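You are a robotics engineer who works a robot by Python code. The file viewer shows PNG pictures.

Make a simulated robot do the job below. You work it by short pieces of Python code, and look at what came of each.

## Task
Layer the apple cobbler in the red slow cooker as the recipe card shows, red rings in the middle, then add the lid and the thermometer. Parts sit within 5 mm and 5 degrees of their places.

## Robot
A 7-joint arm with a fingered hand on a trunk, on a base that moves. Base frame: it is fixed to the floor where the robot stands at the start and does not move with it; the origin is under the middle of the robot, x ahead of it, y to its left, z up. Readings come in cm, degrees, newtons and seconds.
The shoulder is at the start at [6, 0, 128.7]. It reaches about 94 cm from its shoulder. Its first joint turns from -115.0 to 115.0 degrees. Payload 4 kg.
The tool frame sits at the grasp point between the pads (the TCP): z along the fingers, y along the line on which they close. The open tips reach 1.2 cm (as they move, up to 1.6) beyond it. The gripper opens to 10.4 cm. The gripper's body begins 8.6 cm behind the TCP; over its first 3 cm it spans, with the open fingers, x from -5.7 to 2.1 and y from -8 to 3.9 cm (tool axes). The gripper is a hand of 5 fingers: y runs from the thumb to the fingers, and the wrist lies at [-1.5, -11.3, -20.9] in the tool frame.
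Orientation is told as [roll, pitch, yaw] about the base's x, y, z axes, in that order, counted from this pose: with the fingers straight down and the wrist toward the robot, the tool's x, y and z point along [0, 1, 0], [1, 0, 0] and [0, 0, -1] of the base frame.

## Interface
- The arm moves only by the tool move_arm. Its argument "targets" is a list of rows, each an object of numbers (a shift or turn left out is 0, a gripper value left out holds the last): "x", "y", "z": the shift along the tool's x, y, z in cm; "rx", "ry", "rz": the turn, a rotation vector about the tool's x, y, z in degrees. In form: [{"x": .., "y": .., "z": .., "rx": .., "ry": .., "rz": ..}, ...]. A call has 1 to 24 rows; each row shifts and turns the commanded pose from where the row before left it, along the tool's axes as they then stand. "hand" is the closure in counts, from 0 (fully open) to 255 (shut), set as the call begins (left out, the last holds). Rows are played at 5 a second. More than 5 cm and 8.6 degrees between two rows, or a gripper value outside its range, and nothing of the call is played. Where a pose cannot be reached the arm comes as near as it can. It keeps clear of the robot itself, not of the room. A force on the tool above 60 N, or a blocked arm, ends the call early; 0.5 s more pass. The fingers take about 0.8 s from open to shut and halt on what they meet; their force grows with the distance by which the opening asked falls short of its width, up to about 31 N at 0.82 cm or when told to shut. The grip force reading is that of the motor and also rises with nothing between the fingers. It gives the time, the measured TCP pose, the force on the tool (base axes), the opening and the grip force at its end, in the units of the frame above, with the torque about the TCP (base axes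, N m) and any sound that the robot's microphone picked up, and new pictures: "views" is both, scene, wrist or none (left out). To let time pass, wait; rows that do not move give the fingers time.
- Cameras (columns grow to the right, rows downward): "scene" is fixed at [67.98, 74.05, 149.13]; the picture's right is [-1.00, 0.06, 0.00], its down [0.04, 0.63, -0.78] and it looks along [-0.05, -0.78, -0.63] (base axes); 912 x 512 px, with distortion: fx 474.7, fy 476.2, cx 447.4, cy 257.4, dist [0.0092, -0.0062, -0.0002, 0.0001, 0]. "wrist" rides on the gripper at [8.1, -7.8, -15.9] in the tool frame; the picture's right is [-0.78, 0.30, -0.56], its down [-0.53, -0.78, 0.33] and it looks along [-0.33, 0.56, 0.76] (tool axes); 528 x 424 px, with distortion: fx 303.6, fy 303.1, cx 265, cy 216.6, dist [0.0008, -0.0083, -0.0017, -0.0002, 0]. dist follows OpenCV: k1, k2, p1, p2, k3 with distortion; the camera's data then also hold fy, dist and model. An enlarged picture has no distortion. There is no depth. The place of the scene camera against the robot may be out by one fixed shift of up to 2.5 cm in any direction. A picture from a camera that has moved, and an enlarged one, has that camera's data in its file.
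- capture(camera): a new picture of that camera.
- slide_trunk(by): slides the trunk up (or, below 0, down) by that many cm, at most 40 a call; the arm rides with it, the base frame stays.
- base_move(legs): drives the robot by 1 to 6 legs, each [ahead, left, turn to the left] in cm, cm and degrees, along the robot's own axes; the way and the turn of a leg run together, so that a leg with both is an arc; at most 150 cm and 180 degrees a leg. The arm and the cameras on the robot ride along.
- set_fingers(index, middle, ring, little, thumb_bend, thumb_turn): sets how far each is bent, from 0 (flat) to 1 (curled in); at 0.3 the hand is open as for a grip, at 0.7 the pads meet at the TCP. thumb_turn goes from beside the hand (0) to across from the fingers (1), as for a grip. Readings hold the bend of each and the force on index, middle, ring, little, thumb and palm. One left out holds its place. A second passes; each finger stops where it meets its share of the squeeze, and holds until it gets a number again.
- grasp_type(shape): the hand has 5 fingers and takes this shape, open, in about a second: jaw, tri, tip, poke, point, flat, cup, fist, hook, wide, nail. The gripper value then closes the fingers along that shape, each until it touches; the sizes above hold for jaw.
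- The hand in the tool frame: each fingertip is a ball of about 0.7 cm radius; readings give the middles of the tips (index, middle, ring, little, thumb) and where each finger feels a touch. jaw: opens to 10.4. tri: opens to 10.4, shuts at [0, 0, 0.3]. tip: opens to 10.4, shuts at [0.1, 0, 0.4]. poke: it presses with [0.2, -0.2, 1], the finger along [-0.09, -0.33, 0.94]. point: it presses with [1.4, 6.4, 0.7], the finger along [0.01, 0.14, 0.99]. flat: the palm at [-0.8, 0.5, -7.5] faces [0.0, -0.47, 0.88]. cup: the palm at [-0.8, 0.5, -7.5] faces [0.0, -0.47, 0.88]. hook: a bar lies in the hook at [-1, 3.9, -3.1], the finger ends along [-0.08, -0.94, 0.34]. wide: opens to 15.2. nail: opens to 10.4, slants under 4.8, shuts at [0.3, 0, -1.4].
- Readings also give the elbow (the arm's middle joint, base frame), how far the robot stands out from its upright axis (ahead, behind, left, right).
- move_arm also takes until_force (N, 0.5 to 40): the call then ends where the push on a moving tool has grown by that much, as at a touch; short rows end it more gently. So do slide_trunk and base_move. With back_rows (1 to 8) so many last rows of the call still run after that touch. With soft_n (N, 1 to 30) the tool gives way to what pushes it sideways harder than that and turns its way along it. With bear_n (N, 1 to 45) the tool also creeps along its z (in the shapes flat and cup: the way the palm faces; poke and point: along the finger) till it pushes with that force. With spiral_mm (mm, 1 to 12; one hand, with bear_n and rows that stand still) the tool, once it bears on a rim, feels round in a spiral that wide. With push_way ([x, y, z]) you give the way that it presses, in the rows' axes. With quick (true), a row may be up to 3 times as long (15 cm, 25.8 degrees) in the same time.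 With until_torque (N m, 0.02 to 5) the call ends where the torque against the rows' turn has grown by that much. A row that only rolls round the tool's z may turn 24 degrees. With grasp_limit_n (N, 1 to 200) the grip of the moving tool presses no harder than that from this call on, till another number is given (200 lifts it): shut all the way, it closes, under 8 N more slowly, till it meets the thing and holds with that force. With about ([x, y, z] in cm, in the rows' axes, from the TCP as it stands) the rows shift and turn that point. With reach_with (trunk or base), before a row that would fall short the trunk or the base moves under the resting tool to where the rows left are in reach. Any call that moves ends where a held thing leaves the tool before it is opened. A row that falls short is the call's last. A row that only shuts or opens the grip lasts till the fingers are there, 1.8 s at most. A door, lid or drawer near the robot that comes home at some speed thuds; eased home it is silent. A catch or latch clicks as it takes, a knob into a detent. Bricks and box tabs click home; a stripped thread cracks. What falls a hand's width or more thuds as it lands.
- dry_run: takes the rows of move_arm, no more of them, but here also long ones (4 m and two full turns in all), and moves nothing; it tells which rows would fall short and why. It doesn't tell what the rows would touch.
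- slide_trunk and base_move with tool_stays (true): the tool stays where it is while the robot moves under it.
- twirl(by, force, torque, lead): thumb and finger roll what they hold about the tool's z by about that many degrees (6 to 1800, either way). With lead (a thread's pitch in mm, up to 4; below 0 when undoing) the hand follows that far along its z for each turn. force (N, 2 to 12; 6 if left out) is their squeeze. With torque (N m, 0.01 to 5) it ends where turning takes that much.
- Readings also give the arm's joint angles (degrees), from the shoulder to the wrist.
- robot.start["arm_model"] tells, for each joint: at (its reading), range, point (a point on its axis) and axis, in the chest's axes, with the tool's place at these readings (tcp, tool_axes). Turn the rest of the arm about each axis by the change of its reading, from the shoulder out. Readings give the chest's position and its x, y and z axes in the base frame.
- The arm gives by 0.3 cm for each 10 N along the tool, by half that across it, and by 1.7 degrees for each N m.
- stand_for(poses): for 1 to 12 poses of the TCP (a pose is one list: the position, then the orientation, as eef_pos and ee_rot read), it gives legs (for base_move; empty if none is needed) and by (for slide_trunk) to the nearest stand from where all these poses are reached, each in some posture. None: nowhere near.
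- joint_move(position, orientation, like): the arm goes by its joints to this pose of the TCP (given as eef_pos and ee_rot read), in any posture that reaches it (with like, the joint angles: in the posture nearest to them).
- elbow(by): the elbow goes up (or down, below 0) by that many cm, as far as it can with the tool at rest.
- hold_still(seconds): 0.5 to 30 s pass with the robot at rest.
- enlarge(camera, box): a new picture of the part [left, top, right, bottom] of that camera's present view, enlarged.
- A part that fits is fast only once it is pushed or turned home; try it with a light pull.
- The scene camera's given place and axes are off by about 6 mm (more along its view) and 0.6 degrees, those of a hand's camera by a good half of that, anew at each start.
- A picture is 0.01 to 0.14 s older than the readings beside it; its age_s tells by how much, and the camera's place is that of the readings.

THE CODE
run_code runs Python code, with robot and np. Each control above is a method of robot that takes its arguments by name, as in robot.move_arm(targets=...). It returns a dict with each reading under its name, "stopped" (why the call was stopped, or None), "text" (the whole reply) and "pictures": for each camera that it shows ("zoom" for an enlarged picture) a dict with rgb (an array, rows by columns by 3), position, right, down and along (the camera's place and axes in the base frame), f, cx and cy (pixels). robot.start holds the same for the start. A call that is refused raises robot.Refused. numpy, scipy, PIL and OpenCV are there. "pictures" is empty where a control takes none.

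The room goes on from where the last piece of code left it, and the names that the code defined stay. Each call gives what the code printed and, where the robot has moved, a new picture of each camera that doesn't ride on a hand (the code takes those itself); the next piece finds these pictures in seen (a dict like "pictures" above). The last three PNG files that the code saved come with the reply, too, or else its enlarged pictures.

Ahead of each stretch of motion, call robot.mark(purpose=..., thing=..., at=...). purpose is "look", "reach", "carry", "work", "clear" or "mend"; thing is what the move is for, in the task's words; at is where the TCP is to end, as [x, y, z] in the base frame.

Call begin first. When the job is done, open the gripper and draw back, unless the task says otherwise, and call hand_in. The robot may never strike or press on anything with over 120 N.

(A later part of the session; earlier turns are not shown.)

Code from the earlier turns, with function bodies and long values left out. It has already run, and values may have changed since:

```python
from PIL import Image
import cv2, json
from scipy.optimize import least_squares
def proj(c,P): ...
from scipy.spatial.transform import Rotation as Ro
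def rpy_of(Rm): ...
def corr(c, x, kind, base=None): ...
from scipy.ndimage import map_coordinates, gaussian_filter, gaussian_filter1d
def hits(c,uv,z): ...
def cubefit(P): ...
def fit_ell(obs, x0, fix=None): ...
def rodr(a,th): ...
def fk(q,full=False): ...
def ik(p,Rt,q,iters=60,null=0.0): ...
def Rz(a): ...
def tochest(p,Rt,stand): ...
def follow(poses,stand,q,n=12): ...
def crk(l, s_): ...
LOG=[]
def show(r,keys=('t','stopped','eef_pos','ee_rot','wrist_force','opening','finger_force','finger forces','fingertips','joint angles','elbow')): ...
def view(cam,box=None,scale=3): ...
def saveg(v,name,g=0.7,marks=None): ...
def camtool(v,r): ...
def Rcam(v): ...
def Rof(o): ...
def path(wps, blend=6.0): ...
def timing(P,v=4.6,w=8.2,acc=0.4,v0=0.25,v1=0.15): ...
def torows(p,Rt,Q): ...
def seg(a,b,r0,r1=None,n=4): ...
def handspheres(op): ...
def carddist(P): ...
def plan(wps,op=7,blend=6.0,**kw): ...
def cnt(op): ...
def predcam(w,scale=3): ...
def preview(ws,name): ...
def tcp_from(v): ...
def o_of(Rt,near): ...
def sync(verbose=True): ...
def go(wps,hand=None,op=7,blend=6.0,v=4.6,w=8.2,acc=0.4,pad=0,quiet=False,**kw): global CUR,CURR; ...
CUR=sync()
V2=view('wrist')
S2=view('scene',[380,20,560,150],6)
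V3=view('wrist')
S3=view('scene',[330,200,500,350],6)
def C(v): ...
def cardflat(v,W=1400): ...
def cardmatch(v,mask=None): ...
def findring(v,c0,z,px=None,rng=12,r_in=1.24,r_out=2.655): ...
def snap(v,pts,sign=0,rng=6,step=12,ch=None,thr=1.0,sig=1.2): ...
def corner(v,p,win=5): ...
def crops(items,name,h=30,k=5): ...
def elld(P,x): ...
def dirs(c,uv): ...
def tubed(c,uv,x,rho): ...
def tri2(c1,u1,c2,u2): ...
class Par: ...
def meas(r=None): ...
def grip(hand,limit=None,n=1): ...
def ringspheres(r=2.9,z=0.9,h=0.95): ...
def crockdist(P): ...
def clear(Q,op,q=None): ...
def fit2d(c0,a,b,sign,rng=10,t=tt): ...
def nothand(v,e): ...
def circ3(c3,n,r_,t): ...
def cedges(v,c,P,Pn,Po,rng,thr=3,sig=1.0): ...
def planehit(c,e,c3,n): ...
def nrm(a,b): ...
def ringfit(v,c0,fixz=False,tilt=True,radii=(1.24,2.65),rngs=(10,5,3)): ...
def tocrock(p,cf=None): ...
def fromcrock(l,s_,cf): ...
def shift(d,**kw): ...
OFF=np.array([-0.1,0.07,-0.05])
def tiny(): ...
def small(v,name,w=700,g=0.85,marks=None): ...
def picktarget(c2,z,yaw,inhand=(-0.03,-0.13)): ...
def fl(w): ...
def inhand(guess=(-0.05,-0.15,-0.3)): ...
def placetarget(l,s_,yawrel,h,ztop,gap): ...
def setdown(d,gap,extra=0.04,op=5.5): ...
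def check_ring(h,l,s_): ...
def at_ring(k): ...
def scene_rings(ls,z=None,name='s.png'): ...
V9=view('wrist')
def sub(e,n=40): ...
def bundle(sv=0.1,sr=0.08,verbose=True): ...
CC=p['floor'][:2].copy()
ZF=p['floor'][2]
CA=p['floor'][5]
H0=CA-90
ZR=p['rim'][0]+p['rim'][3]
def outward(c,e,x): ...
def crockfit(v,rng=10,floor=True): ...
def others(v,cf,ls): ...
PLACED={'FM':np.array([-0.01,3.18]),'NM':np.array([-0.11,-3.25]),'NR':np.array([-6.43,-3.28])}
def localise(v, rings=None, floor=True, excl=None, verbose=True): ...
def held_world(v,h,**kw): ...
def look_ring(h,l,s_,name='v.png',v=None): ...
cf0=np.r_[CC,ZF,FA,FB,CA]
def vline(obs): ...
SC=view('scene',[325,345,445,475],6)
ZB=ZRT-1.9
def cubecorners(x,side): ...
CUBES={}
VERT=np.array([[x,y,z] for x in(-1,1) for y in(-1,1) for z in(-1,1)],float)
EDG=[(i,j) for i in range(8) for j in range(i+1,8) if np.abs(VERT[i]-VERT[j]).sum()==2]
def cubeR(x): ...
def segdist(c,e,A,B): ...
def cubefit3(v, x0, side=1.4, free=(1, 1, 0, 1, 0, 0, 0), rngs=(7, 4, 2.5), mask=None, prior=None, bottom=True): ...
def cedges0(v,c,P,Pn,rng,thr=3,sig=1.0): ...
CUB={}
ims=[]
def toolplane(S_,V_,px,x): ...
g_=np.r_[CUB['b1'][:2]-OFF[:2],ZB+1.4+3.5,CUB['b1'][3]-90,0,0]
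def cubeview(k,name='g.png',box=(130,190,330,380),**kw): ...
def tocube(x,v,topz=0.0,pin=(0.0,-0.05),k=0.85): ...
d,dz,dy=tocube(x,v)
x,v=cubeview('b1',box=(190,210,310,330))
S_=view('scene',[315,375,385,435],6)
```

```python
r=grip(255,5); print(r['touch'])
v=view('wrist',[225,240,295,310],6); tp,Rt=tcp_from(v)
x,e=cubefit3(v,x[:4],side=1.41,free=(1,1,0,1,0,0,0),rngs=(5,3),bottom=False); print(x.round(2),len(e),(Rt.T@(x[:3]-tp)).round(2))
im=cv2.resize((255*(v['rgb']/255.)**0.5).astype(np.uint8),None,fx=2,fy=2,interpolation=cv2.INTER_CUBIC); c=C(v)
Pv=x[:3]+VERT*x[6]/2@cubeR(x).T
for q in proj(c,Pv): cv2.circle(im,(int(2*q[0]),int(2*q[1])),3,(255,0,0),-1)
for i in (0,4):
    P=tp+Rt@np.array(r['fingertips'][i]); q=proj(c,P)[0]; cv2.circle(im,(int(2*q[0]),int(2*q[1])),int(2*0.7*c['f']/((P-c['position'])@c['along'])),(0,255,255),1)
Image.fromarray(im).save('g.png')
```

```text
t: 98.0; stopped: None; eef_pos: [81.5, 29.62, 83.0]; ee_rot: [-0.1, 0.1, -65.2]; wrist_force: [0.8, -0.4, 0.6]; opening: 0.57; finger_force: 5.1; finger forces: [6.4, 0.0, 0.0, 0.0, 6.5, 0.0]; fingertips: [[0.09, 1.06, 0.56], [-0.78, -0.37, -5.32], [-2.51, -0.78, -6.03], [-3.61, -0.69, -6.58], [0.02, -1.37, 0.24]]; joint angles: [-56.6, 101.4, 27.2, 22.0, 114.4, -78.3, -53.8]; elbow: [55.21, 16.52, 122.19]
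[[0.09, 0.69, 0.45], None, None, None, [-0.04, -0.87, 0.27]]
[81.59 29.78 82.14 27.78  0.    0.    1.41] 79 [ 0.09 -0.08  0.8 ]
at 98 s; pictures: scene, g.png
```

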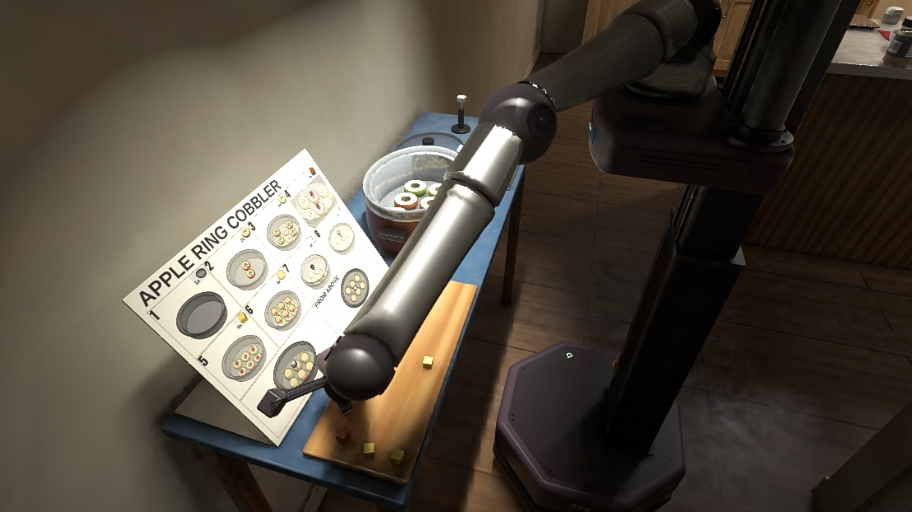

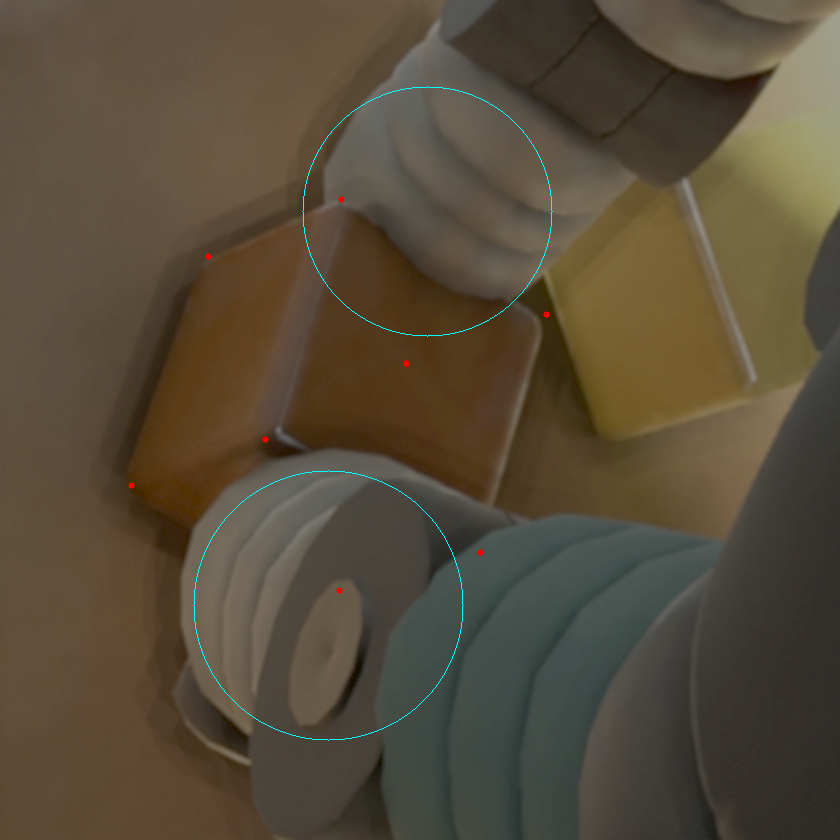

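```python
HELD=np.array([[0,0,0.8,1.0]])
def cubeheld(h,yawoff=0,side=1.42,v=None,name='g.png',rngs=(12,6,3.5),tilt0=(0,0)):
    if v is None: v=view('wrist',[225,240,295,310],6)
    tp,Rt=tcp_from(corr(v,v.get('dx',np.zeros(6)),'wrist')); c=C(v); rr=LOG[-1]
    tipsP=[tp+Rt@np.array(rr['fingertips'][i]) for i in (0,4)]
    def mask(e):
        ok=np.ones(len(e),bool)
        for P,ext in zip(tipsP,([0,1.2,-1.6],[0,-1.2,-2.5])):
            for t in (0,0.3,0.6,1.0):
                Pq=P+Rt@np.array(ext)*t; q=proj(c,Pq)[0]; ok&=np.linalg.norm(e-q,axis=1)>(0.72 if ext[1]>0 else 0.88)*c['f']/((Pq-c['position'])@c['along'])
        return ok
    yaw=o_of(Rt,CUR[3])[0]
    x,e=cubefit3(v,np.r_[tp+Rt@h,yaw+yawoff,tilt0],side=side,free=(1,1,1,1,1,1,0),rngs=tuple(a/2 for a in rngs),mask=mask,prior=[.01,.01,.3,.001,.003,.003,0])
    hh=Rt.T@(x[:3]-tp); print('cube in tool',hh.round(2),'yaw off',round(x[3]-yaw,1),'tilt',x[4:6].round(1),len(e))
    k=600/v['rgb'].shape[1]; im=cv2.resize((255*(v['rgb']/255.)**0.6).astype(np.uint8),None,fx=k,fy=k,interpolation=cv2.INTER_CUBIC)
    for q in e: cv2.circle(im,(int(k*q[0]),int(k*q[1])),1,(0,255,255),-1)
    for q in proj(c,x[:3]+VERT*x[6]/2@cubeR(x).T): cv2.circle(im,(int(k*q[0]),int(k*q[1])),3,(255,0,0),-1)
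    if name: Image.fromarray(im).save(name)
    return hh,x[3]-yaw,x
PLACED['FR']=np.array([-6.29,3.08]); PLACED['FM']=np.array([-0.03,3.18])
robot.mark(purpose='carry',thing='brown cube',at=fl(np.r_[crk(*PLACED['FM']),87.1]))
r=go([CUR+[-0.3,-0.6,4,0,0,0]],v=2.0,op=1.5); print(r['touch'])
h,yo,x=cubeheld(np.array([0.09,-0.08,0.8]),2)
```

```text
rows 5 {'crock': 28.1, 'card': 4.9, 'wall': 22.8, 'therm': 97.0}
t: 99.5; stopped: None; eef_pos: [81.26, 28.97, 86.82]; ee_rot: [-0.1, 0.1, -65.2]; wrist_force: [0.6, -0.5, 0.6]; opening: 0.53; finger_force: 4.9; finger forces: [6.4, 0.0, 0.0, 0.1, 6.3, 0.0]; fingertips: [[0.09, 1.06, 0.56], [-0.82, -0.3, -5.78], [-2.46, -0.57, -6.49], [-3.73, -0.64, -6.87], [0.02, -1.37, 0.24]]; joint angles: [-53.4, 92.8, 27.4, 34.6, 113.6, -78.0, -49.9]; elbow: [56.84, 15.41, 127.25]
[[0.1, 0.73, 0.54], None, None, None, [-0.02, -0.77, 0.39]]
cube in tool [ 0.01 -0.03  1.05] yaw off -1.8 tilt [4.2 8.2] 62
at 100 s; pictures: scene, g.png
```

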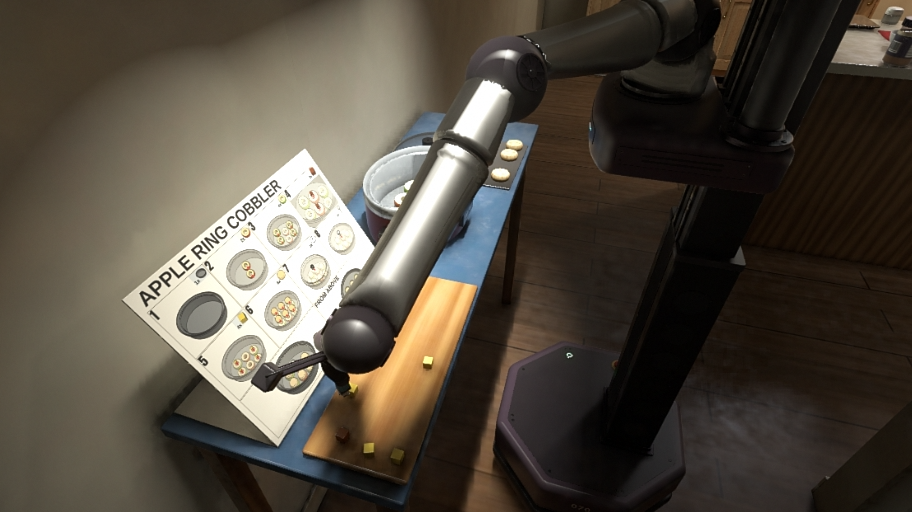

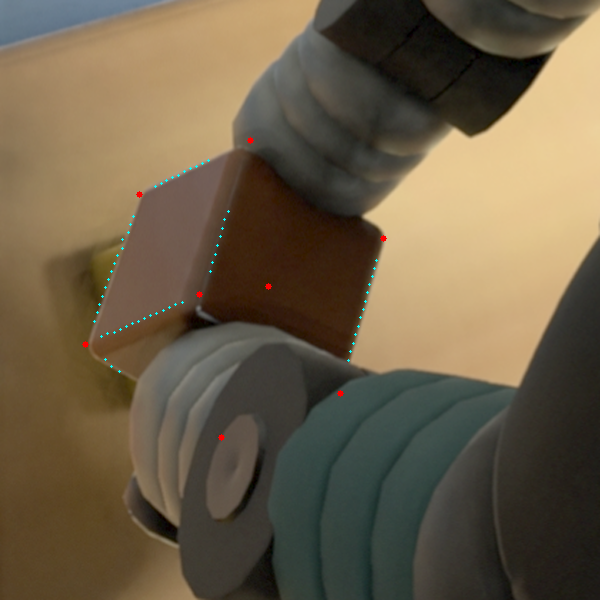

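```python
def cubefit3(v,x0,side=1.5,free=(1,1,0,1,0,0,0),rngs=(7,4,2.5),mask=None,prior=None,bottom=True,rho=None,inner=0.35):
    rho=RHO if rho is None else rho
    c=C(v); x=np.r_[x0,[0]*(6-len(x0)),side].astype(float); x00=x.copy(); free=np.array(free,bool); sc=v['f']/910 if v['kind']=='wrist' else 1
    def edgeline(z,i,j,sil):
        Rm=cubeR(z); hs=z[6]/2-rho; A=z[:3]+Rm@VERT[i]*hs; B=z[:3]+Rm@VERT[j]*hs; bis=Rm@((VERT[i]+VERT[j])/2)/np.sqrt(2)
        if sil:
            n=np.cross(B-A,A-c['position']); n/=np.linalg.norm(n); n*=np.sign(n@bis)
        else: n=bis
        return A+rho*n,B+rho*n
    for rg in rngs:
        Rm=cubeR(x); cl=Rm.T@(c['position']-x[:3]); E=[]
        for i,j in EDG:
            mid=(VERT[i]+VERT[j])/2; ax=np.nonzero(mid)[0]; vis=[mid[a]*cl[a]>x[6]/2+0.08*np.linalg.norm(cl) for a in ax]; vis0=[mid[a]*cl[a]>x[6]/2 for a in ax]
            if not any(vis) or (sum(vis0)==2 and sum(vis)<2): continue
            if not bottom and mid[2]<0: continue
            A,B=edgeline(x,i,j,sum(vis0)==1); t=np.linspace(0.08,0.92,14)[:,None]; P=A+(B-A)*t
            e=cedges0(v,c,P,P+(B-A)*1e-3,rg*sc)
            if mask is not None and len(e): e=e[mask(e)]
            if len(e)>=3: E.append((i,j,e,sum(vis0)))
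        def f(y):
            z=x.copy(); z[free]=y
            o=np.concatenate([segdist(c,e,*edgeline(z,i,j,k==1))*(1 if k==1 else inner) for i,j,e,k in E])
            pr=(z-x00)[free]*(np.array([.01,.01,.03,.001,.002,.002,.01]) if prior is None else np.array(prior))[free]
            return np.r_[o,pr]
        so=least_squares(f,x[free],loss='cauchy',f_scale=0.04 if rg==rngs[0] else 0.015); x[free]=so.x
    e=np.vstack([a[2] for a in E]); inl=np.abs(so.fun[:len(e)])<0.04
    cubefit3.cost=so.cost/len(e)*1e4
    return x,e[inl]
for RHO in (0.05,0.1,0.15):
    print('rho',RHO)
    for k in CUB:
        x,e=cubefit3(SC,CUB[k][:4],side=1.5,free=(1,1,0,1,0,0,1),bottom=False); s_=f"{k} {x[[0,1,3,6]].round(2)} {cubefit3.cost:.2f}"
        if k in('y3','y4','b2'):
            x,e=cubefit3(V9,CUB[k][:4],side=1.5,free=(1,1,0,1,0,0,1),rngs=(10,5,3)); s_+=f" | wrist {x[[0,1,3,6]].round(2)} {cubefit3.cost:.2f}"
        print(s_)
tiny()
```

```text
rho 0.05
y1 [ 67.99  22.37 -13.26   1.48] 0.24
y2 [ 80.41  27.04 -20.37   1.45] 0.36
b1 [81.5  29.7  23.85  1.43] 0.17
b2 [ 81.06  34.88 -27.04   1.44] 0.16 | wrist [ 81.05  34.81 -27.45   1.46] 0.28
y3 [76.89 37.48  2.38  1.47] 0.33 | wrist [76.89 37.4   0.85  1.48] 0.31
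y4 [ 72.83  38.67 -19.34   1.46] 0.27 | wrist [ 72.82  38.58 -20.39   1.46] 0.40
rho 0.1
y1 [ 67.99  22.37 -13.18   1.5 ] 0.26
y2 [ 80.41  27.04 -20.21   1.48] 0.35
b1 [81.51 29.71 23.75  1.46] 0.17
b2 [ 81.06  34.88 -27.     1.47] 0.14 | wrist [ 81.05  34.81 -27.14   1.49] 0.28
y3 [76.89 37.47  2.53  1.49] 0.34 | wrist [76.89 37.39  0.67  1.5 ] 0.50
y4 [ 72.83  38.67 -19.3    1.49] 0.29 | wrist [ 72.82  38.58 -20.35   1.48] 0.38
rho 0.15
y1 [ 67.99  22.36 -12.96   1.52] 0.29
y2 [ 80.41  27.04 -20.12   1.51] 0.36
b1 [81.52 29.72 23.91  1.49] 0.16
b2 [ 81.06  34.89 -26.88   1.49] 0.13 | wrist [ 81.05  34.81 -27.     1.51] 0.29
y3 [76.87 37.49  2.16  1.54] 0.26 | wrist [76.87 37.39  0.4   1.5 ] 0.54
y4 [ 72.83  38.67 -19.12   1.52] 0.28 | wrist [ 72.82  38.58 -20.5    1.51] 0.40
at 100 s; pictures: t.png
```

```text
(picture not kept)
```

```python
RHO=0.12
for k in CUB:
    if k=='b1': continue
    x,e=cubefit3(SC,np.r_[CUB[k][:2],ZB+0.75,CUB[k][3]],side=1.5,bottom=False); CUB[k]=x
CUB['y3'][3]=1.2; CUB['y4'][3]=-19.9
def handspheres(op):
    y=op/2+0.7; zt=0.42
    dip=[0.1,1.6+0.68*y,-1.4]; pip=[0.5,3.6+0.2*y,-3.9]
    S_=seg([0,y,zt],dip,0.72,0.85,3)+seg(dip,pip,0.85,0.92,3)+seg(pip,[1.2,2.6,-8.2],0.92,1.1)
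    ip=[0,-(1.3+0.78*y),-2.0]; mcp=[0,-(3.3+0.28*y),-5.3]
    S_+=seg([0,-y,zt],ip,0.8,1.0,3)+seg(ip,mcp,1.0,1.15)+seg(mcp,[0,-2.9,-9],1.3,1.9)
    for x,z in((-1.0,-3.3),(-2.8,-3.7),(-4.5,-4.5)):
        S_+=seg([x,3.2,z],[x,0.3,z],0.9,n=3)+seg([x,3.2,z],[x*1.05,2.6,-8.0],0.9,1.1)
    for x in(-3.8,0.2): S_+=seg([x,1.8,-8.8],[x*0.6-0.6,-5.5,-12.5],2.0,2.8)
    S_+=seg([-1.5,-5.5,-13],[-1.5,-11.3,-20.9],4.2,5.0)+[np.array([8.3,-8.2,-16.6,3.2])]+seg([3,-8,-16],[8,-8,-16.5],2.5,n=3)
    return np.array(S_)
def crockdist(P):
    a=np.radians(CA); d=P[:,:2]-CC; l=d@[np.cos(a),np.sin(a)]; s_=d@[np.sin(a),-np.cos(a)]
    def sd(A,B):
        q=np.sqrt((l/A)**2+(s_/B)**2)+1e-9; g=np.sqrt((l/A**2)**2+(s_/B**2)**2)/q+1e-9; return (q-1)/g
    def ringd(Ai,Bi,Ao,Bo,top):
        h=np.maximum(np.maximum(-sd(Ai,Bi),sd(Ao,Bo)),0); return np.hypot(h,np.maximum(P[:,2]-top,0))
    fl_=0.3*np.clip((P[:,2]-ZF)/7.6,0,1)
    hd=np.linalg.norm(np.stack([np.maximum(np.abs(l)-18.2,0),np.maximum(np.abs(s_)-3.3,0),np.maximum(P[:,2]-89.5,0)],1),axis=1); hd[np.abs(l)<14]=99
    return np.minimum(np.minimum(ringd(12.45+fl_,9.75+fl_,15.3,12.1,ZF+7.7),ringd(13.95,10.9,15.3,12.1,ZR)),hd)
for nm,l,s_ in (('FM',0,3.2),('NM',0,-3.2),('FL',6.55,3.3),('NL',6.6,-3.12),('NR',-6.43,-3.28),('FR',-6.3,3.1)):
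    print(nm,{y:clear([np.r_[crk(l,s_),87.2,y+H0,0,0]],2.0)['crock'] for y in (-90,0,90)})
def cubeheld(h,yawoff=0,v=None,name='g.png',rngs=(10,5,3),tilt=False):
    if v is None: v=view('wrist',[225,240,295,310],6)
    tp,Rt=tcp_from(corr(v,v.get('dx',np.zeros(6)),'wrist')); c=C(v); rr=LOG[-1]
    tipsP=[tp+Rt@np.array(rr['fingertips'][i]) for i in (0,4)]
    def mask(e):
        ok=np.ones(len(e),bool)
        for P,ext in zip(tipsP,([0,1.2,-1.6],[0,-1.2,-2.5])):
            for t in (0,0.3,0.6,1.0):
                Pq=P+Rt@np.array(ext)*t; q=proj(c,Pq)[0]; ok&=np.linalg.norm(e-q,axis=1)>(0.66 if ext[1]>0 else 0.88)*c['f']/((Pq-c['position'])@c['along'])
        return ok
    yaw=o_of(Rt,CUR[3])[0]
    x,e=cubefit3(v,np.r_[tp+Rt@h,yaw+yawoff],side=1.5,free=(1,1,1,1,tilt,tilt,0),rngs=tuple(a/2 for a in rngs),mask=mask,prior=[.01,.01,.5,.001,.005,.005,0])
    hh=Rt.T@(x[:3]-tp); print('cube in tool',hh.round(2),'yaw off',round(x[3]-yaw,1),'tilt',x[4:6].round(1),len(e),round(cubefit3.cost,2))
    k=500/v['rgb'].shape[1]; im=cv2.resize((255*(v['rgb']/255.)**0.6).astype(np.uint8),None,fx=k,fy=k,interpolation=cv2.INTER_CUBIC)
    for q in e: cv2.circle(im,(int(k*q[0]),int(k*q[1])),1,(0,255,255),-1)
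    for q in proj(c,x[:3]+VERT*(x[6]/2-0.05)@cubeR(x).T): cv2.circle(im,(int(k*q[0]),int(k*q[1])),3,(255,0,0),-1)
    if name: Image.fromarray(im).save(name)
    return hh,x[3]-yaw,x
v=view('wrist',[225,240,295,310],6)
cubeheld(np.array([0.09,-0.08,0.75]),0,v=v,tilt=True)
h,yo,x=cubeheld(np.array([0.09,-0.08,0.75]),0,v=v)
def cubetarget(k,yawrel,h,yo,gap):
    Rt=Rof([yawrel+H0-yo,0,0]); o=Rt@h
    return np.r_[crk(*PLACED[k])-o[:2],ZF+1.9+gap+0.75-o[2],yawrel+H0-yo,0,0]
p_=cubetarget('FM',0,h,yo,0.9)
r=go([[75,5,98.5,-40,0,0,12],[*p_[:2],98.5,p_[3],0,0,6],p_],op=1.5); print(r['touch'])
m=meas()
v=view('wrist'); tp,Rt=tcp_from(v); ec=localise(v,excl=np.r_[tp+Rt@h+[0,0,0.75],1.3,1.5]); small(v,'v.png',900,marks=ec)
```

```text
FM {-90: 4.7, 0: 2.0, 90: 1.1}
NM {-90: 1.1, 0: 1.9, 90: 4.7}
FL {-90: 0.4, 0: 0.1, 90: -0.9}
NL {-90: 0.1, 0: 0.4, 90: 0.3}
NR {-90: -0.9, 0: 0.2, 90: 0.5}
FR {-90: 0.5, 0: -0.9, 90: 0.3}
cube in tool [-0.08  0.06  1.23] yaw off -1.6 tilt [3.7 7.3] 63 0.28
cube in tool [ 0.05 -0.09  0.97] yaw off 0.0 tilt [0. 0.] 65 0.3
rows 17 {'crock': 2.0, 'card': 7.0, 'wall': 12.5, 'therm': 44.9}
t: 104.2; stopped: None; eef_pos: [72.0, -23.35, 88.5]; ee_rot: [-0.3, 0.0, -19.8]; wrist_force: [0.1, -0.3, 0.5]; opening: 0.36; finger_force: 5.1; finger forces: [6.4, 0.1, 0.0, 0.0, 6.4, 0.1]; fingertips: [[0.09, 1.06, 0.56], [-0.82, -0.3, -5.78], [-2.55, -0.48, -6.39], [-3.73, -0.64, -6.87], [0.15, -1.38, 0.37]]; joint angles: [22.3, 65.9, 16.7, 106.8, 7.4, -27.6, -27.8]; elbow: [51.46, -25.43, 143.09]
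[[0.11, 0.71, 0.49], None, None, None, [0.03, -0.72, 0.36]]
cam-cmd [-0.01  0.23 -0.07  0.17 -0.34  0.07] eef-cmd [-0.02  0.17 -0.04  0.26 -0.3   0.  ]
localise [ 0.01 -0.02 -0.06  0.02  0.02 -0.02] inliers 704 of 706
at 104 s; pictures: scene, g.png, v.png
```

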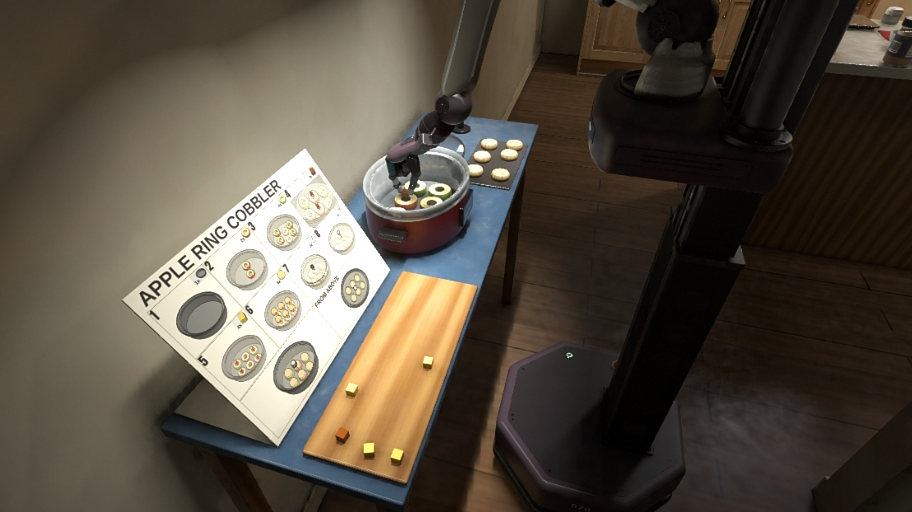

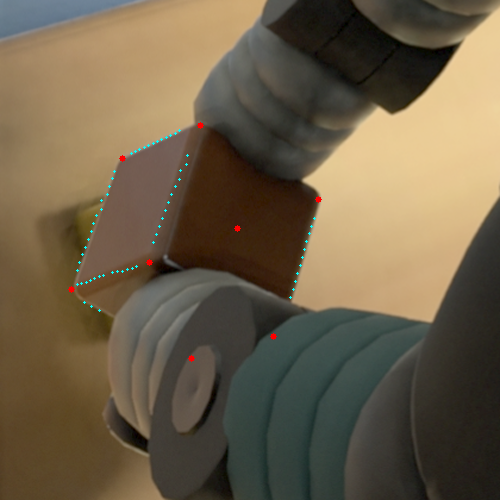

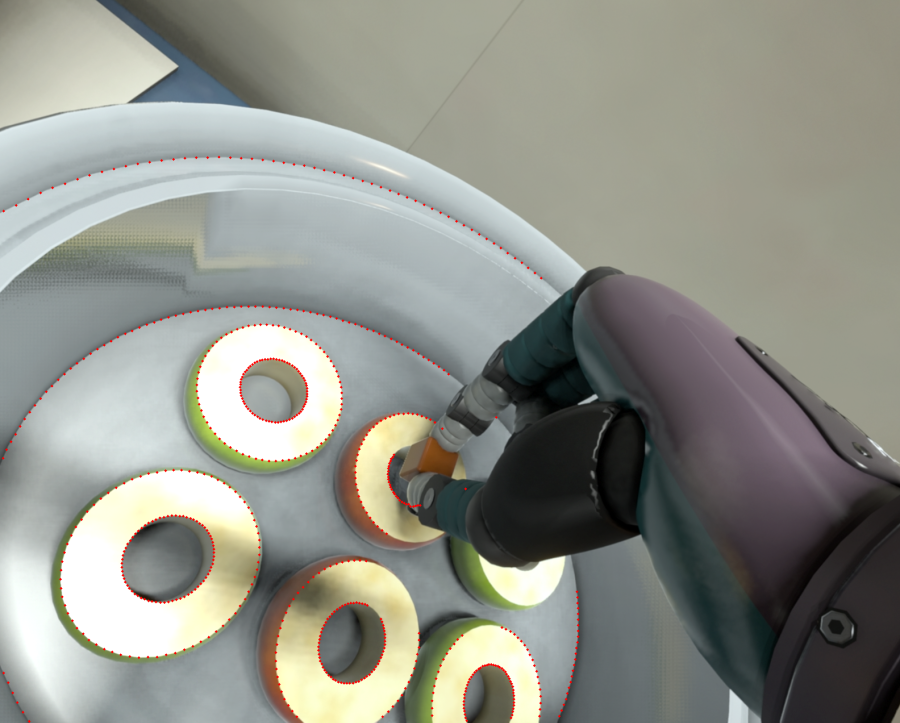

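```python
others(v,cf0,[(6.4,3.2),(6.4,-3.2),(0,3.2),(0,-3.2),(-6.4,-3.2)])
vz=view('wrist',[225,240,295,310],6); vz['dx']=v['dx']
h2,yo2,x=cubeheld(h,yo,v=vz)
print('cube err',(tocrock(x)-PLACED['FM']).round(2),'yaw vs crock',round((x[3]-CA+45)%90-45,1),'bottom over ring',round(x[2]-0.75-ZF-1.9,2))
S_=view('scene',[385,172,430,214],6); xs_,e=cubefit3(S_,x[:4],side=1.5,free=(1,0,1,1,0,0,0),rngs=(5,3)); print('scene',xs_.round(2),x.round(2))
k=3; im=cv2.resize(S_['rgb'],None,fx=k,fy=k,interpolation=cv2.INTER_CUBIC); c=C(S_)
for q in proj(c,x[:3]+VERT*0.72@cubeR(x).T): cv2.circle(im,(int(k*q[0]+1),int(k*q[1]+1)),2,(0,255,255),-1)
tp,Rt=tcp_from(corr(v,v['dx'],'wrist'))
for i in (0,4):
    P=tp+Rt@np.array(r['fingertips'][i]); q=proj(c,P)[0]; cv2.circle(im,(int(k*q[0]),int(k*q[1])),int(k*0.7*c['f']/((P-c['position'])@c['along'])),(0,0,255),1)
Image.fromarray(im).save('s.png')
```

```text
(6.4, 3.2) err [0.14 0.09] 180
(6.4, -3.2) err [0.21 0.08] 180
(0, 3.2) err [-0.03 -0.02] 99
(0, -3.2) err [-0.1  -0.05] 141
(-6.4, -3.2) err [-0.03 -0.07] 101
cube in tool [ 0.14 -0.08  0.97] yaw off 0.7 tilt [0. 0.] 64 0.09
cube err [ 0.32 -0.09] yaw vs crock 0.9 bottom over ring 0.9
scene [ 72.03 -23.11  87.63 -12.14   0.     0.     1.5 ] [ 71.97 -23.11  87.57 -19.17   0.     0.     1.5 ]
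at 104 s; pictures: g.png, s.png
```

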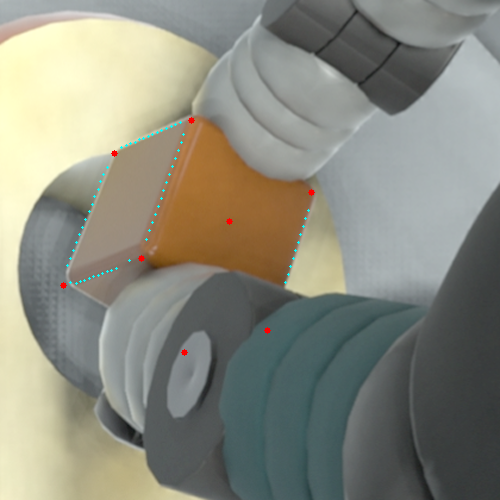

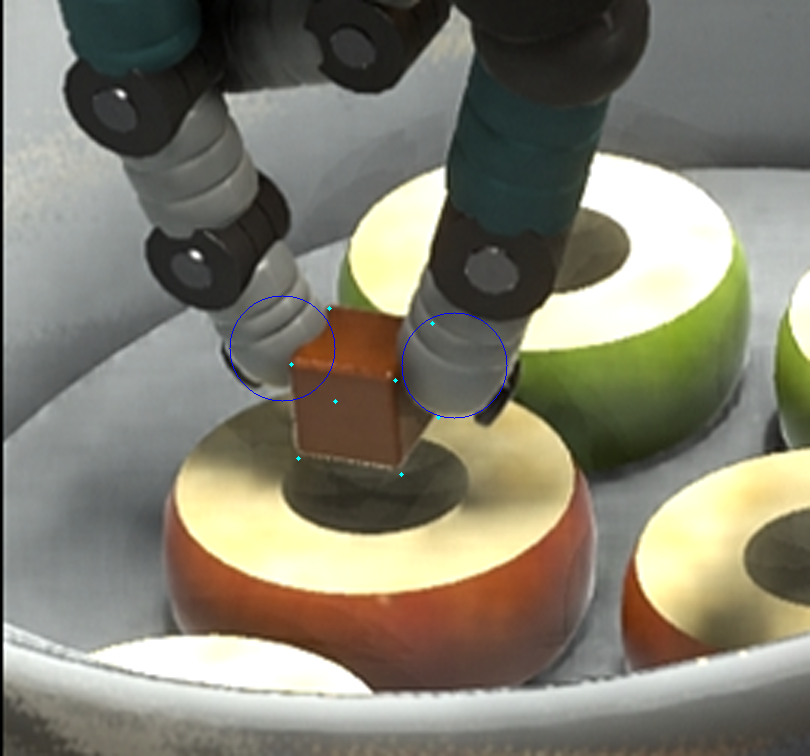

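```python
PLACED['FL']=np.array([6.54,3.29]); PLACED['NL']=np.array([6.61,-3.12])
def look_cube(k,h,yo,name='g.png'):
    v=view('wrist'); tp,Rt=tcp_from(v); ec=localise(v,excl=np.r_[tp+Rt@h+[0,0,0.75],1.3,1.5])
    vz=view('wrist',[225,240,295,310],6); vz['dx']=v['dx']; h2,yo2,x=cubeheld(h,yo,v=vz,name=name)
    d=crk(*PLACED[k])-x[:2]; ya=(x[3]-CA+45)%90-45; up=x[2]-0.75-ZF-1.9
    tp,Rt=tcp_from(corr(v,v['dx'],'wrist')); tipup=tp[2]-0.5-0.72-ZF-1.9
    print('cube err',(tocrock(x)-PLACED[k]).round(2),'yaw vs crock',round(ya,1),'bottom over ring',round(up,2),'tips over ring',round(tipup,2))
    return d,ya,up,tipup,h2,yo2,v
def insert(d,ya,tipup,k=0.85):
    dz=-(tipup-0.15)
    r=go([CUR+np.r_[d*k,dz*0.3,-ya,0,0],CUR+np.r_[d*k,dz,-ya,0,0]],v=0.35,op=1.5,blend=0.15,until_force=2.5,pad=2,quiet=True)
    print('insert',r['stopped'],r.get('mean force'),r['eef_pos'],r['t']); return r
tp,Rt=tcp_from(corr(v,v['dx'],'wrist')); tipup=tp[2]-0.5-0.72-ZF-1.9; print(tipup)
r=insert(crk(*PLACED['FM'])-x[:2],0.5,tipup)
d,ya,up,tipup,h,yo,v=look_cube('FM',h2,yo2)
S_=view('scene',[385,175,430,217],6); small(S_,'s.png',700,g=1.0)
```

```text
1.3948857634575433
insert None [0.38, -0.31, 0.5] [71.93, -23.7, 87.19] 106.2
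localise [-0.04  0.09  0.03 -0.04  0.    0.01] inliers 671 of 671
cube in tool [ 0.15 -0.08  0.96] yaw off 0.7 tilt [0. 0.] 65 0.11
cube err [-0.04  0.04] yaw vs crock 0.4 bottom over ring -0.39 tips over ring 0.1
at 106 s; pictures: scene, g.png, s.png
```

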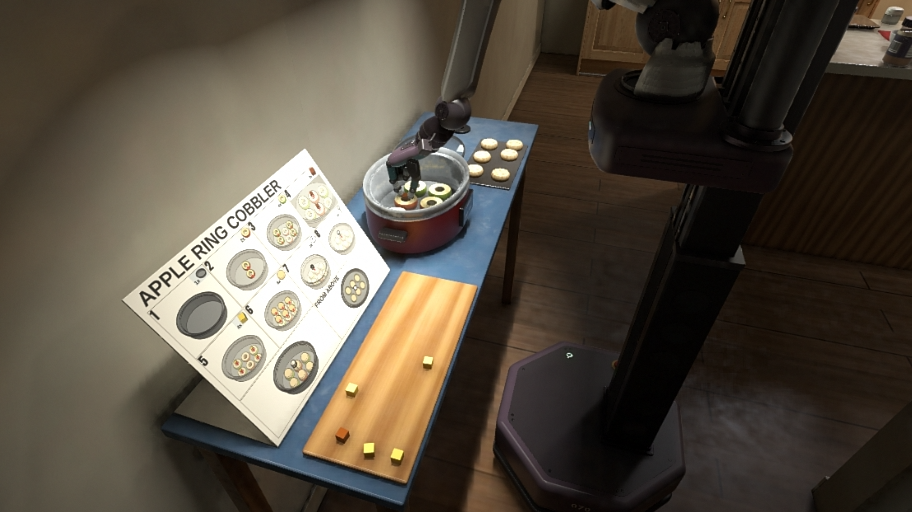

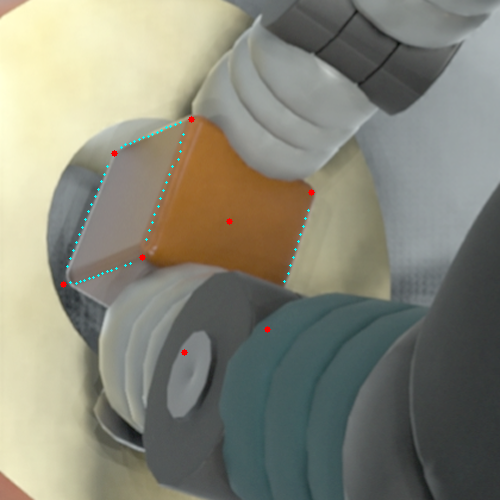

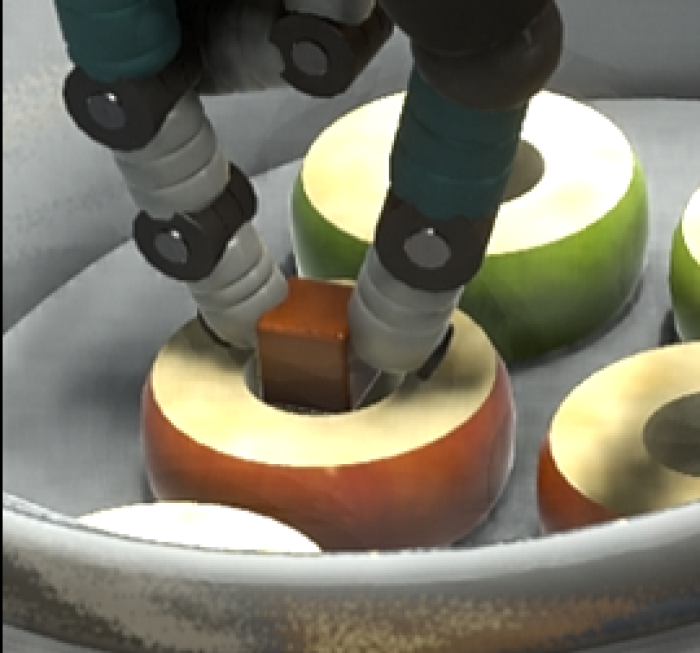

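```python
robot.mark(purpose='clear',thing='brown cube',at=fl(CUR))
r=grip(cnt(2.4)); HELD=np.zeros((0,4)); print(r.get('sound'))
vz=view('wrist',[215,235,295,315],6); small(vz,'g.png',700,g=0.7)
S_=view('scene',[385,175,430,217],6); small(S_,'s.png',500,g=0.7)
```

```text
t: 107.7; stopped: None; eef_pos: [71.93, -23.71, 87.19]; ee_rot: [-0.2, 0.1, -20.4]; wrist_force: [-0.2, -0.3, -0.3]; opening: 2.33; finger_force: 0.1; finger forces: [0.1, 0.0, 0.0, 0.0, 0.0, 0.0]; fingertips: [[0.01, 1.96, 0.39], [-0.9, -0.43, -4.75], [-2.57, -0.67, -5.6], [-3.57, -0.78, -6.2], [0.09, -1.95, 0.32]]; joint angles: [22.4, 68.0, 16.4, 105.2, 6.9, -28.2, -27.6]; elbow: [51.86, -25.69, 141.84]
None
at 108 s; pictures: scene, g.png, s.png
```

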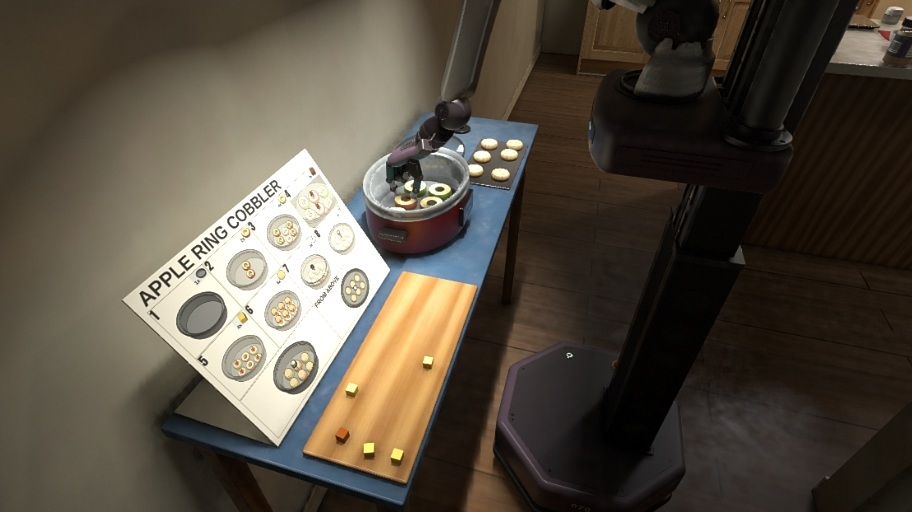

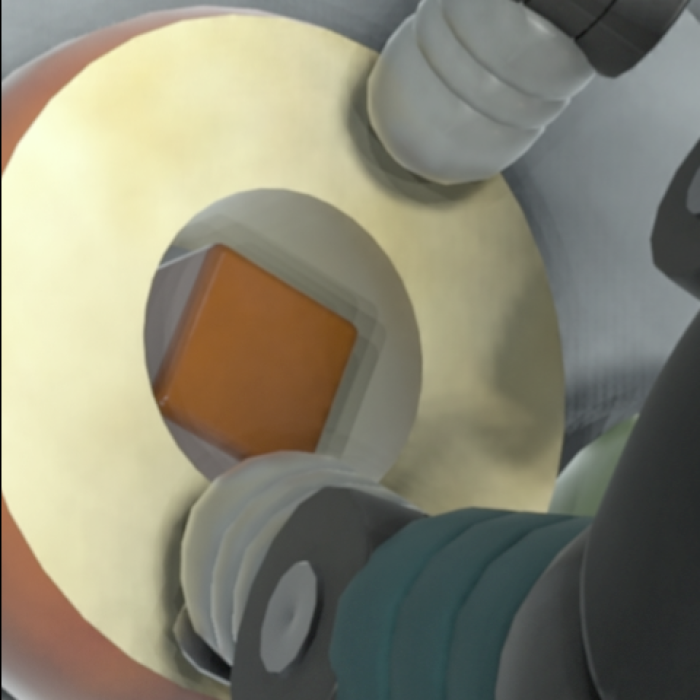

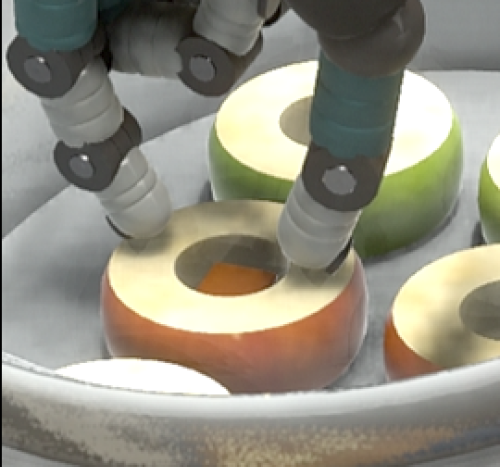

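```python
def cube_in_hole(k,dx,name='c.png',vz=None,tips=True):
    if vz is None: vz=view('wrist',[215,235,295,315],6)
    vz['dx']=dx; c=C(vz); c3=np.r_[crk(*PLACED[k]),ZF+1.9]; tp,Rt=tcp_from(corr(vz,dx,'wrist'))
    def mask(e):
        ok=np.linalg.norm(hits(c,e,c3[2])[:,:2]-c3[:2],axis=1)<1.17
        if tips:
            P=tp+Rt@np.array(LOG[-1]['fingertips'][4])
            for t in (0,0.3,0.6):
                Pq=P+Rt@np.array([0,-1.0,-2.5])*t; ok&=np.linalg.norm(e-proj(c,Pq)[0],axis=1)>0.9*c['f']/((Pq-c['position'])@c['along'])
        return ok
    best=None
    for y0 in (-8,0,8):
        try: x,e=cubefit3(vz,np.r_[c3[:2],ZF+0.75,CA+y0],side=1.5,rngs=(7,4,2,1.5),mask=mask,bottom=False)
        except Exception: continue
        if best is None or len(e)>len(best[1]): best=(x,e)
    x,e=best; nom=np.round(PLACED[k]/3.2)*3.2
    print(k,'cube vs ring',(tocrock(x)-PLACED[k]).round(2),'vs nominal',(tocrock(x)-nom).round(2),'yaw',round((x[3]-CA+45)%90-45,1),len(e))
    k_=450/vz['rgb'].shape[1]; im=cv2.resize(vz['rgb'],None,fx=k_,fy=k_,interpolation=cv2.INTER_CUBIC)
    for q in e: cv2.circle(im,(int(k_*q[0]),int(k_*q[1])),1,(0,0,255),-1)
    for q in proj(c,x[:3]+VERT[1::2]*0.7@cubeR(x).T): cv2.circle(im,(int(k_*q[0]),int(k_*q[1])),3,(255,0,0),-1)
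    if name: Image.fromarray(im).save(name)
    return x
xc=cube_in_hole('FM',v['dx'],vz=vz)
def cubeview(k,name='g.png',box=(170,210,310,350),tips=False,x0=None):
    v=view('wrist',list(box),4); tp,Rt=tcp_from(v); c=C(v)
    def mask(e):
        ok=np.ones(len(e),bool)
        for i,ext in ((0,[0,1.2,-1.6]),(4,[0,-1.0,-2.5])):
            for t in (0,0.3,0.6,1):
                Pq=tp+Rt@(np.array(LOG[-1]['fingertips'][i])+np.array(ext)*t); ok&=np.linalg.norm(e-proj(c,Pq)[0],axis=1)>(0.9 if i else 0.72)*c['f']/((Pq-c['position'])@c['along'])
        return ok
    x,e=cubefit3(v,CUB[k][:4] if x0 is None else x0[:4],side=1.5,rngs=(12,5,3),mask=mask)
    print(k,'wrist',x[:4].round(2),len(e),'in tool',(Rt.T@(x[:3]-tp)).round(2))
    if name: small(v,name,450,g=0.6,marks=e)
    return x,v
def reachcube(k,yaw,via,thing):
    yaw=yaw+(CUB[k][3]-yaw+45)%90-45
    g_=np.r_[CUB[k][:2]-OFF[:2],ZB+1.5+2.6,yaw,0,0]
    robot.mark(purpose='reach',thing=thing,at=fl(g_-[0,0,2.7,0,0,0]))
    mid=np.array(via,float)
    r=go([[*CUR[:2],98.5,CUR[3],0,0,6],[*mid,98,(CUR[3]+2*yaw)/3,0,0,9],[*(g_[:2]+[-0.3,-1]),90.5,yaw,0,0,4],g_],op=2.4); meas(); return cubeview(k)
x,v=reachcube('b2',-27,(74,6),'brown cube')
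```

```text
FM cube vs ring [-0.02 -0.05] vs nominal [-0.05 -0.07] yaw -0.7 51
rows 19 {'crock': 1.9, 'card': 7.4, 'wall': 12.3, 'therm': 44.6}
t: 113.0; stopped: None; eef_pos: [80.98, 35.0, 85.57]; ee_rot: [-0.2, 0.0, -27.2]; wrist_force: [1.1, -0.3, -0.4]; opening: 2.32; finger_force: 0.1; finger forces: [0.0, 0.0, 0.0, 0.0, 0.1, 0.0]; fingertips: [[0.01, 1.96, 0.39], [-0.9, -0.43, -4.75], [-2.51, -0.68, -5.44], [-3.57, -0.78, -6.2], [0.09, -1.95, 0.32]]; joint angles: [-54.3, 88.6, 25.4, 47.9, 99.5, -56.7, -64.8]; elbow: [56.29, 16.03, 129.65]
cam-cmd [-0.33  0.13  0.14 -0.04 -0.36  0.13] eef-cmd [-0.16  0.14  0.03 -0.03 -0.2   0.  ]
b2 wrist [ 80.98  34.8   82.19 -28.09] 102 in tool [-0.07  0.25  3.49]
at 113 s; pictures: scene, c.png, g.png
```

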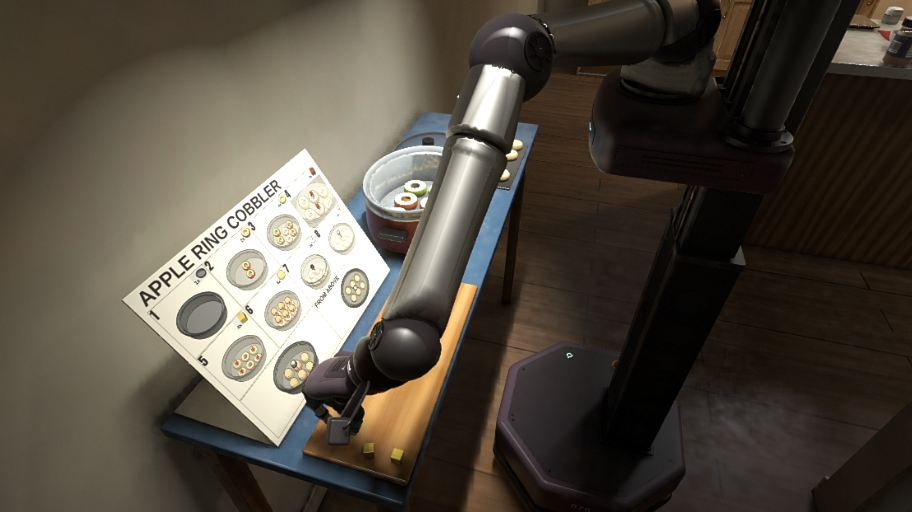

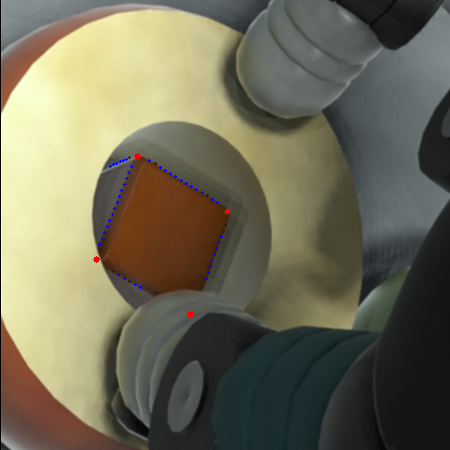

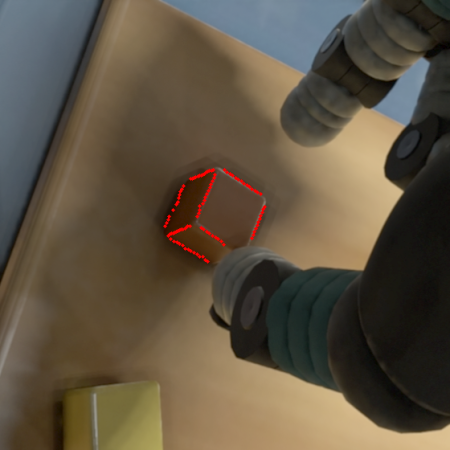

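```python
def takecube(k,x,v):
    d,dz,dy=tocube(x,v,topz=-0.05); dy=0.5*dy
    r=go([CUR+np.r_[d[:2],dz*0.4,dy,0,0],CUR+np.r_[d[:2],dz,dy,0,0]],v=1.1,op=2.4,blend=0.5,quiet=True)
    x,v=cubeview(k,box=(215,230,300,315),x0=x,name=None); tp,Rt=tcp_from(v); hh=Rt.T@(x[:3]-tp)
    assert abs(hh[0])<0.25 and abs(hh[1])<0.4 and 0.45<hh[2]<0.92, hh
    r=grip(255,5); print(r['touch'])
    return cubeheld(np.array([hh[0],-0.08,0.85]),0,name='c.png')
def carrycube(k,yawrel,h,yo,via,thing,lean=0):
    global HELD
    HELD=np.array([[0,0,0.8,1.0]])
    p_=cubetarget(k,yawrel,h,yo,0.9); p_[:2]+=[0,-0.15]
    robot.mark(purpose='carry',thing=thing,at=fl(p_-[0,0,1.3,0,0,0]))
    r=go([[*(CUR[:2]+[-0.3,-1]),90,CUR[3],0,0,4],[*via,98.5,(CUR[3]+p_[3])/2,0,0,9],[*p_[:2],98.5,p_[3],0,0,6],p_],op=1.5); print(r['touch']); meas()
    return look_cube(k,h,yo)
h,yo,x=takecube('b2',x,v)
d,ya,up,tipup,h,yo,v=carrycube('NM',0,h,yo,(72,4),'brown cube')
```

```text
b2 wrist [ 81.06  34.87  82.19 -28.09] 108 in tool [ 0.02 -0.13  0.61]
t: 116.4; stopped: None; eef_pos: [81.15, 34.85, 82.84]; ee_rot: [-0.2, 0.0, -27.1]; wrist_force: [-0.3, -0.3, 0.1]; opening: 0.93; finger_force: 4.7; finger forces: [5.7, 0.0, 0.1, 0.0, 5.7, 0.0]; fingertips: [[0.11, 1.18, 0.39], [-0.91, -0.3, -5.28], [-2.55, -0.67, -6.18], [-3.52, -0.84, -6.65], [0.02, -1.39, 0.38]]; joint angles: [-54.8, 92.9, 25.3, 43.6, 98.9, -55.7, -65.3]; elbow: [56.27, 16.16, 127.31]
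[[0.05, 0.67, 0.42], None, None, None, [-0.07, -0.79, 0.32]]
cube in tool [ 0.41 -0.51 -0.05] yaw off -0.5 tilt [0. 0.] 45 0.22
rows 19 {'crock': 2.5, 'card': 6.8, 'wall': 18.4, 'therm': 44.4}
t: 121.2; stopped: None; eef_pos: [66.33, -21.98, 87.68]; ee_rot: [0.1, 0.0, -19.5]; wrist_force: [0.2, 0.3, -0.1]; opening: 0.91; finger_force: 4.6; finger forces: [5.4, 0.1, 0.0, 0.0, 5.4, 0.0]; fingertips: [[0.11, 1.18, 0.39], [-0.83, -0.26, -5.77], [-2.52, -0.46, -6.37], [-3.72, -0.6, -6.94], [-0.02, -1.32, 0.35]]; joint angles: [22.8, 66.0, 12.2, 115.6, -3.0, -36.1, -18.5]; elbow: [51.42, -25.55, 142.74]
[[0.09, 0.71, 0.47], None, None, None, [-0.01, -0.71, 0.28]]
cam-cmd [-0.13 -0.06  0.06  0.02 -0.02 -0.09] eef-cmd [ 0.11  0.04  0.16  0.04  0.1  -0.  ]
localise [-0.02 -0.03  0.02 -0.03  0.   -0.05] inliers 650 of 652
cube in tool [ 0.06 -0.05  0.65] yaw off 1.2 tilt [0. 0.] 64 0.18
cube err [-0.56  0.43] yaw vs crock 1.7 bottom over ring 0.25 tips over ring 0.43
at 121 s; pictures: scene, c.png, g.png
```

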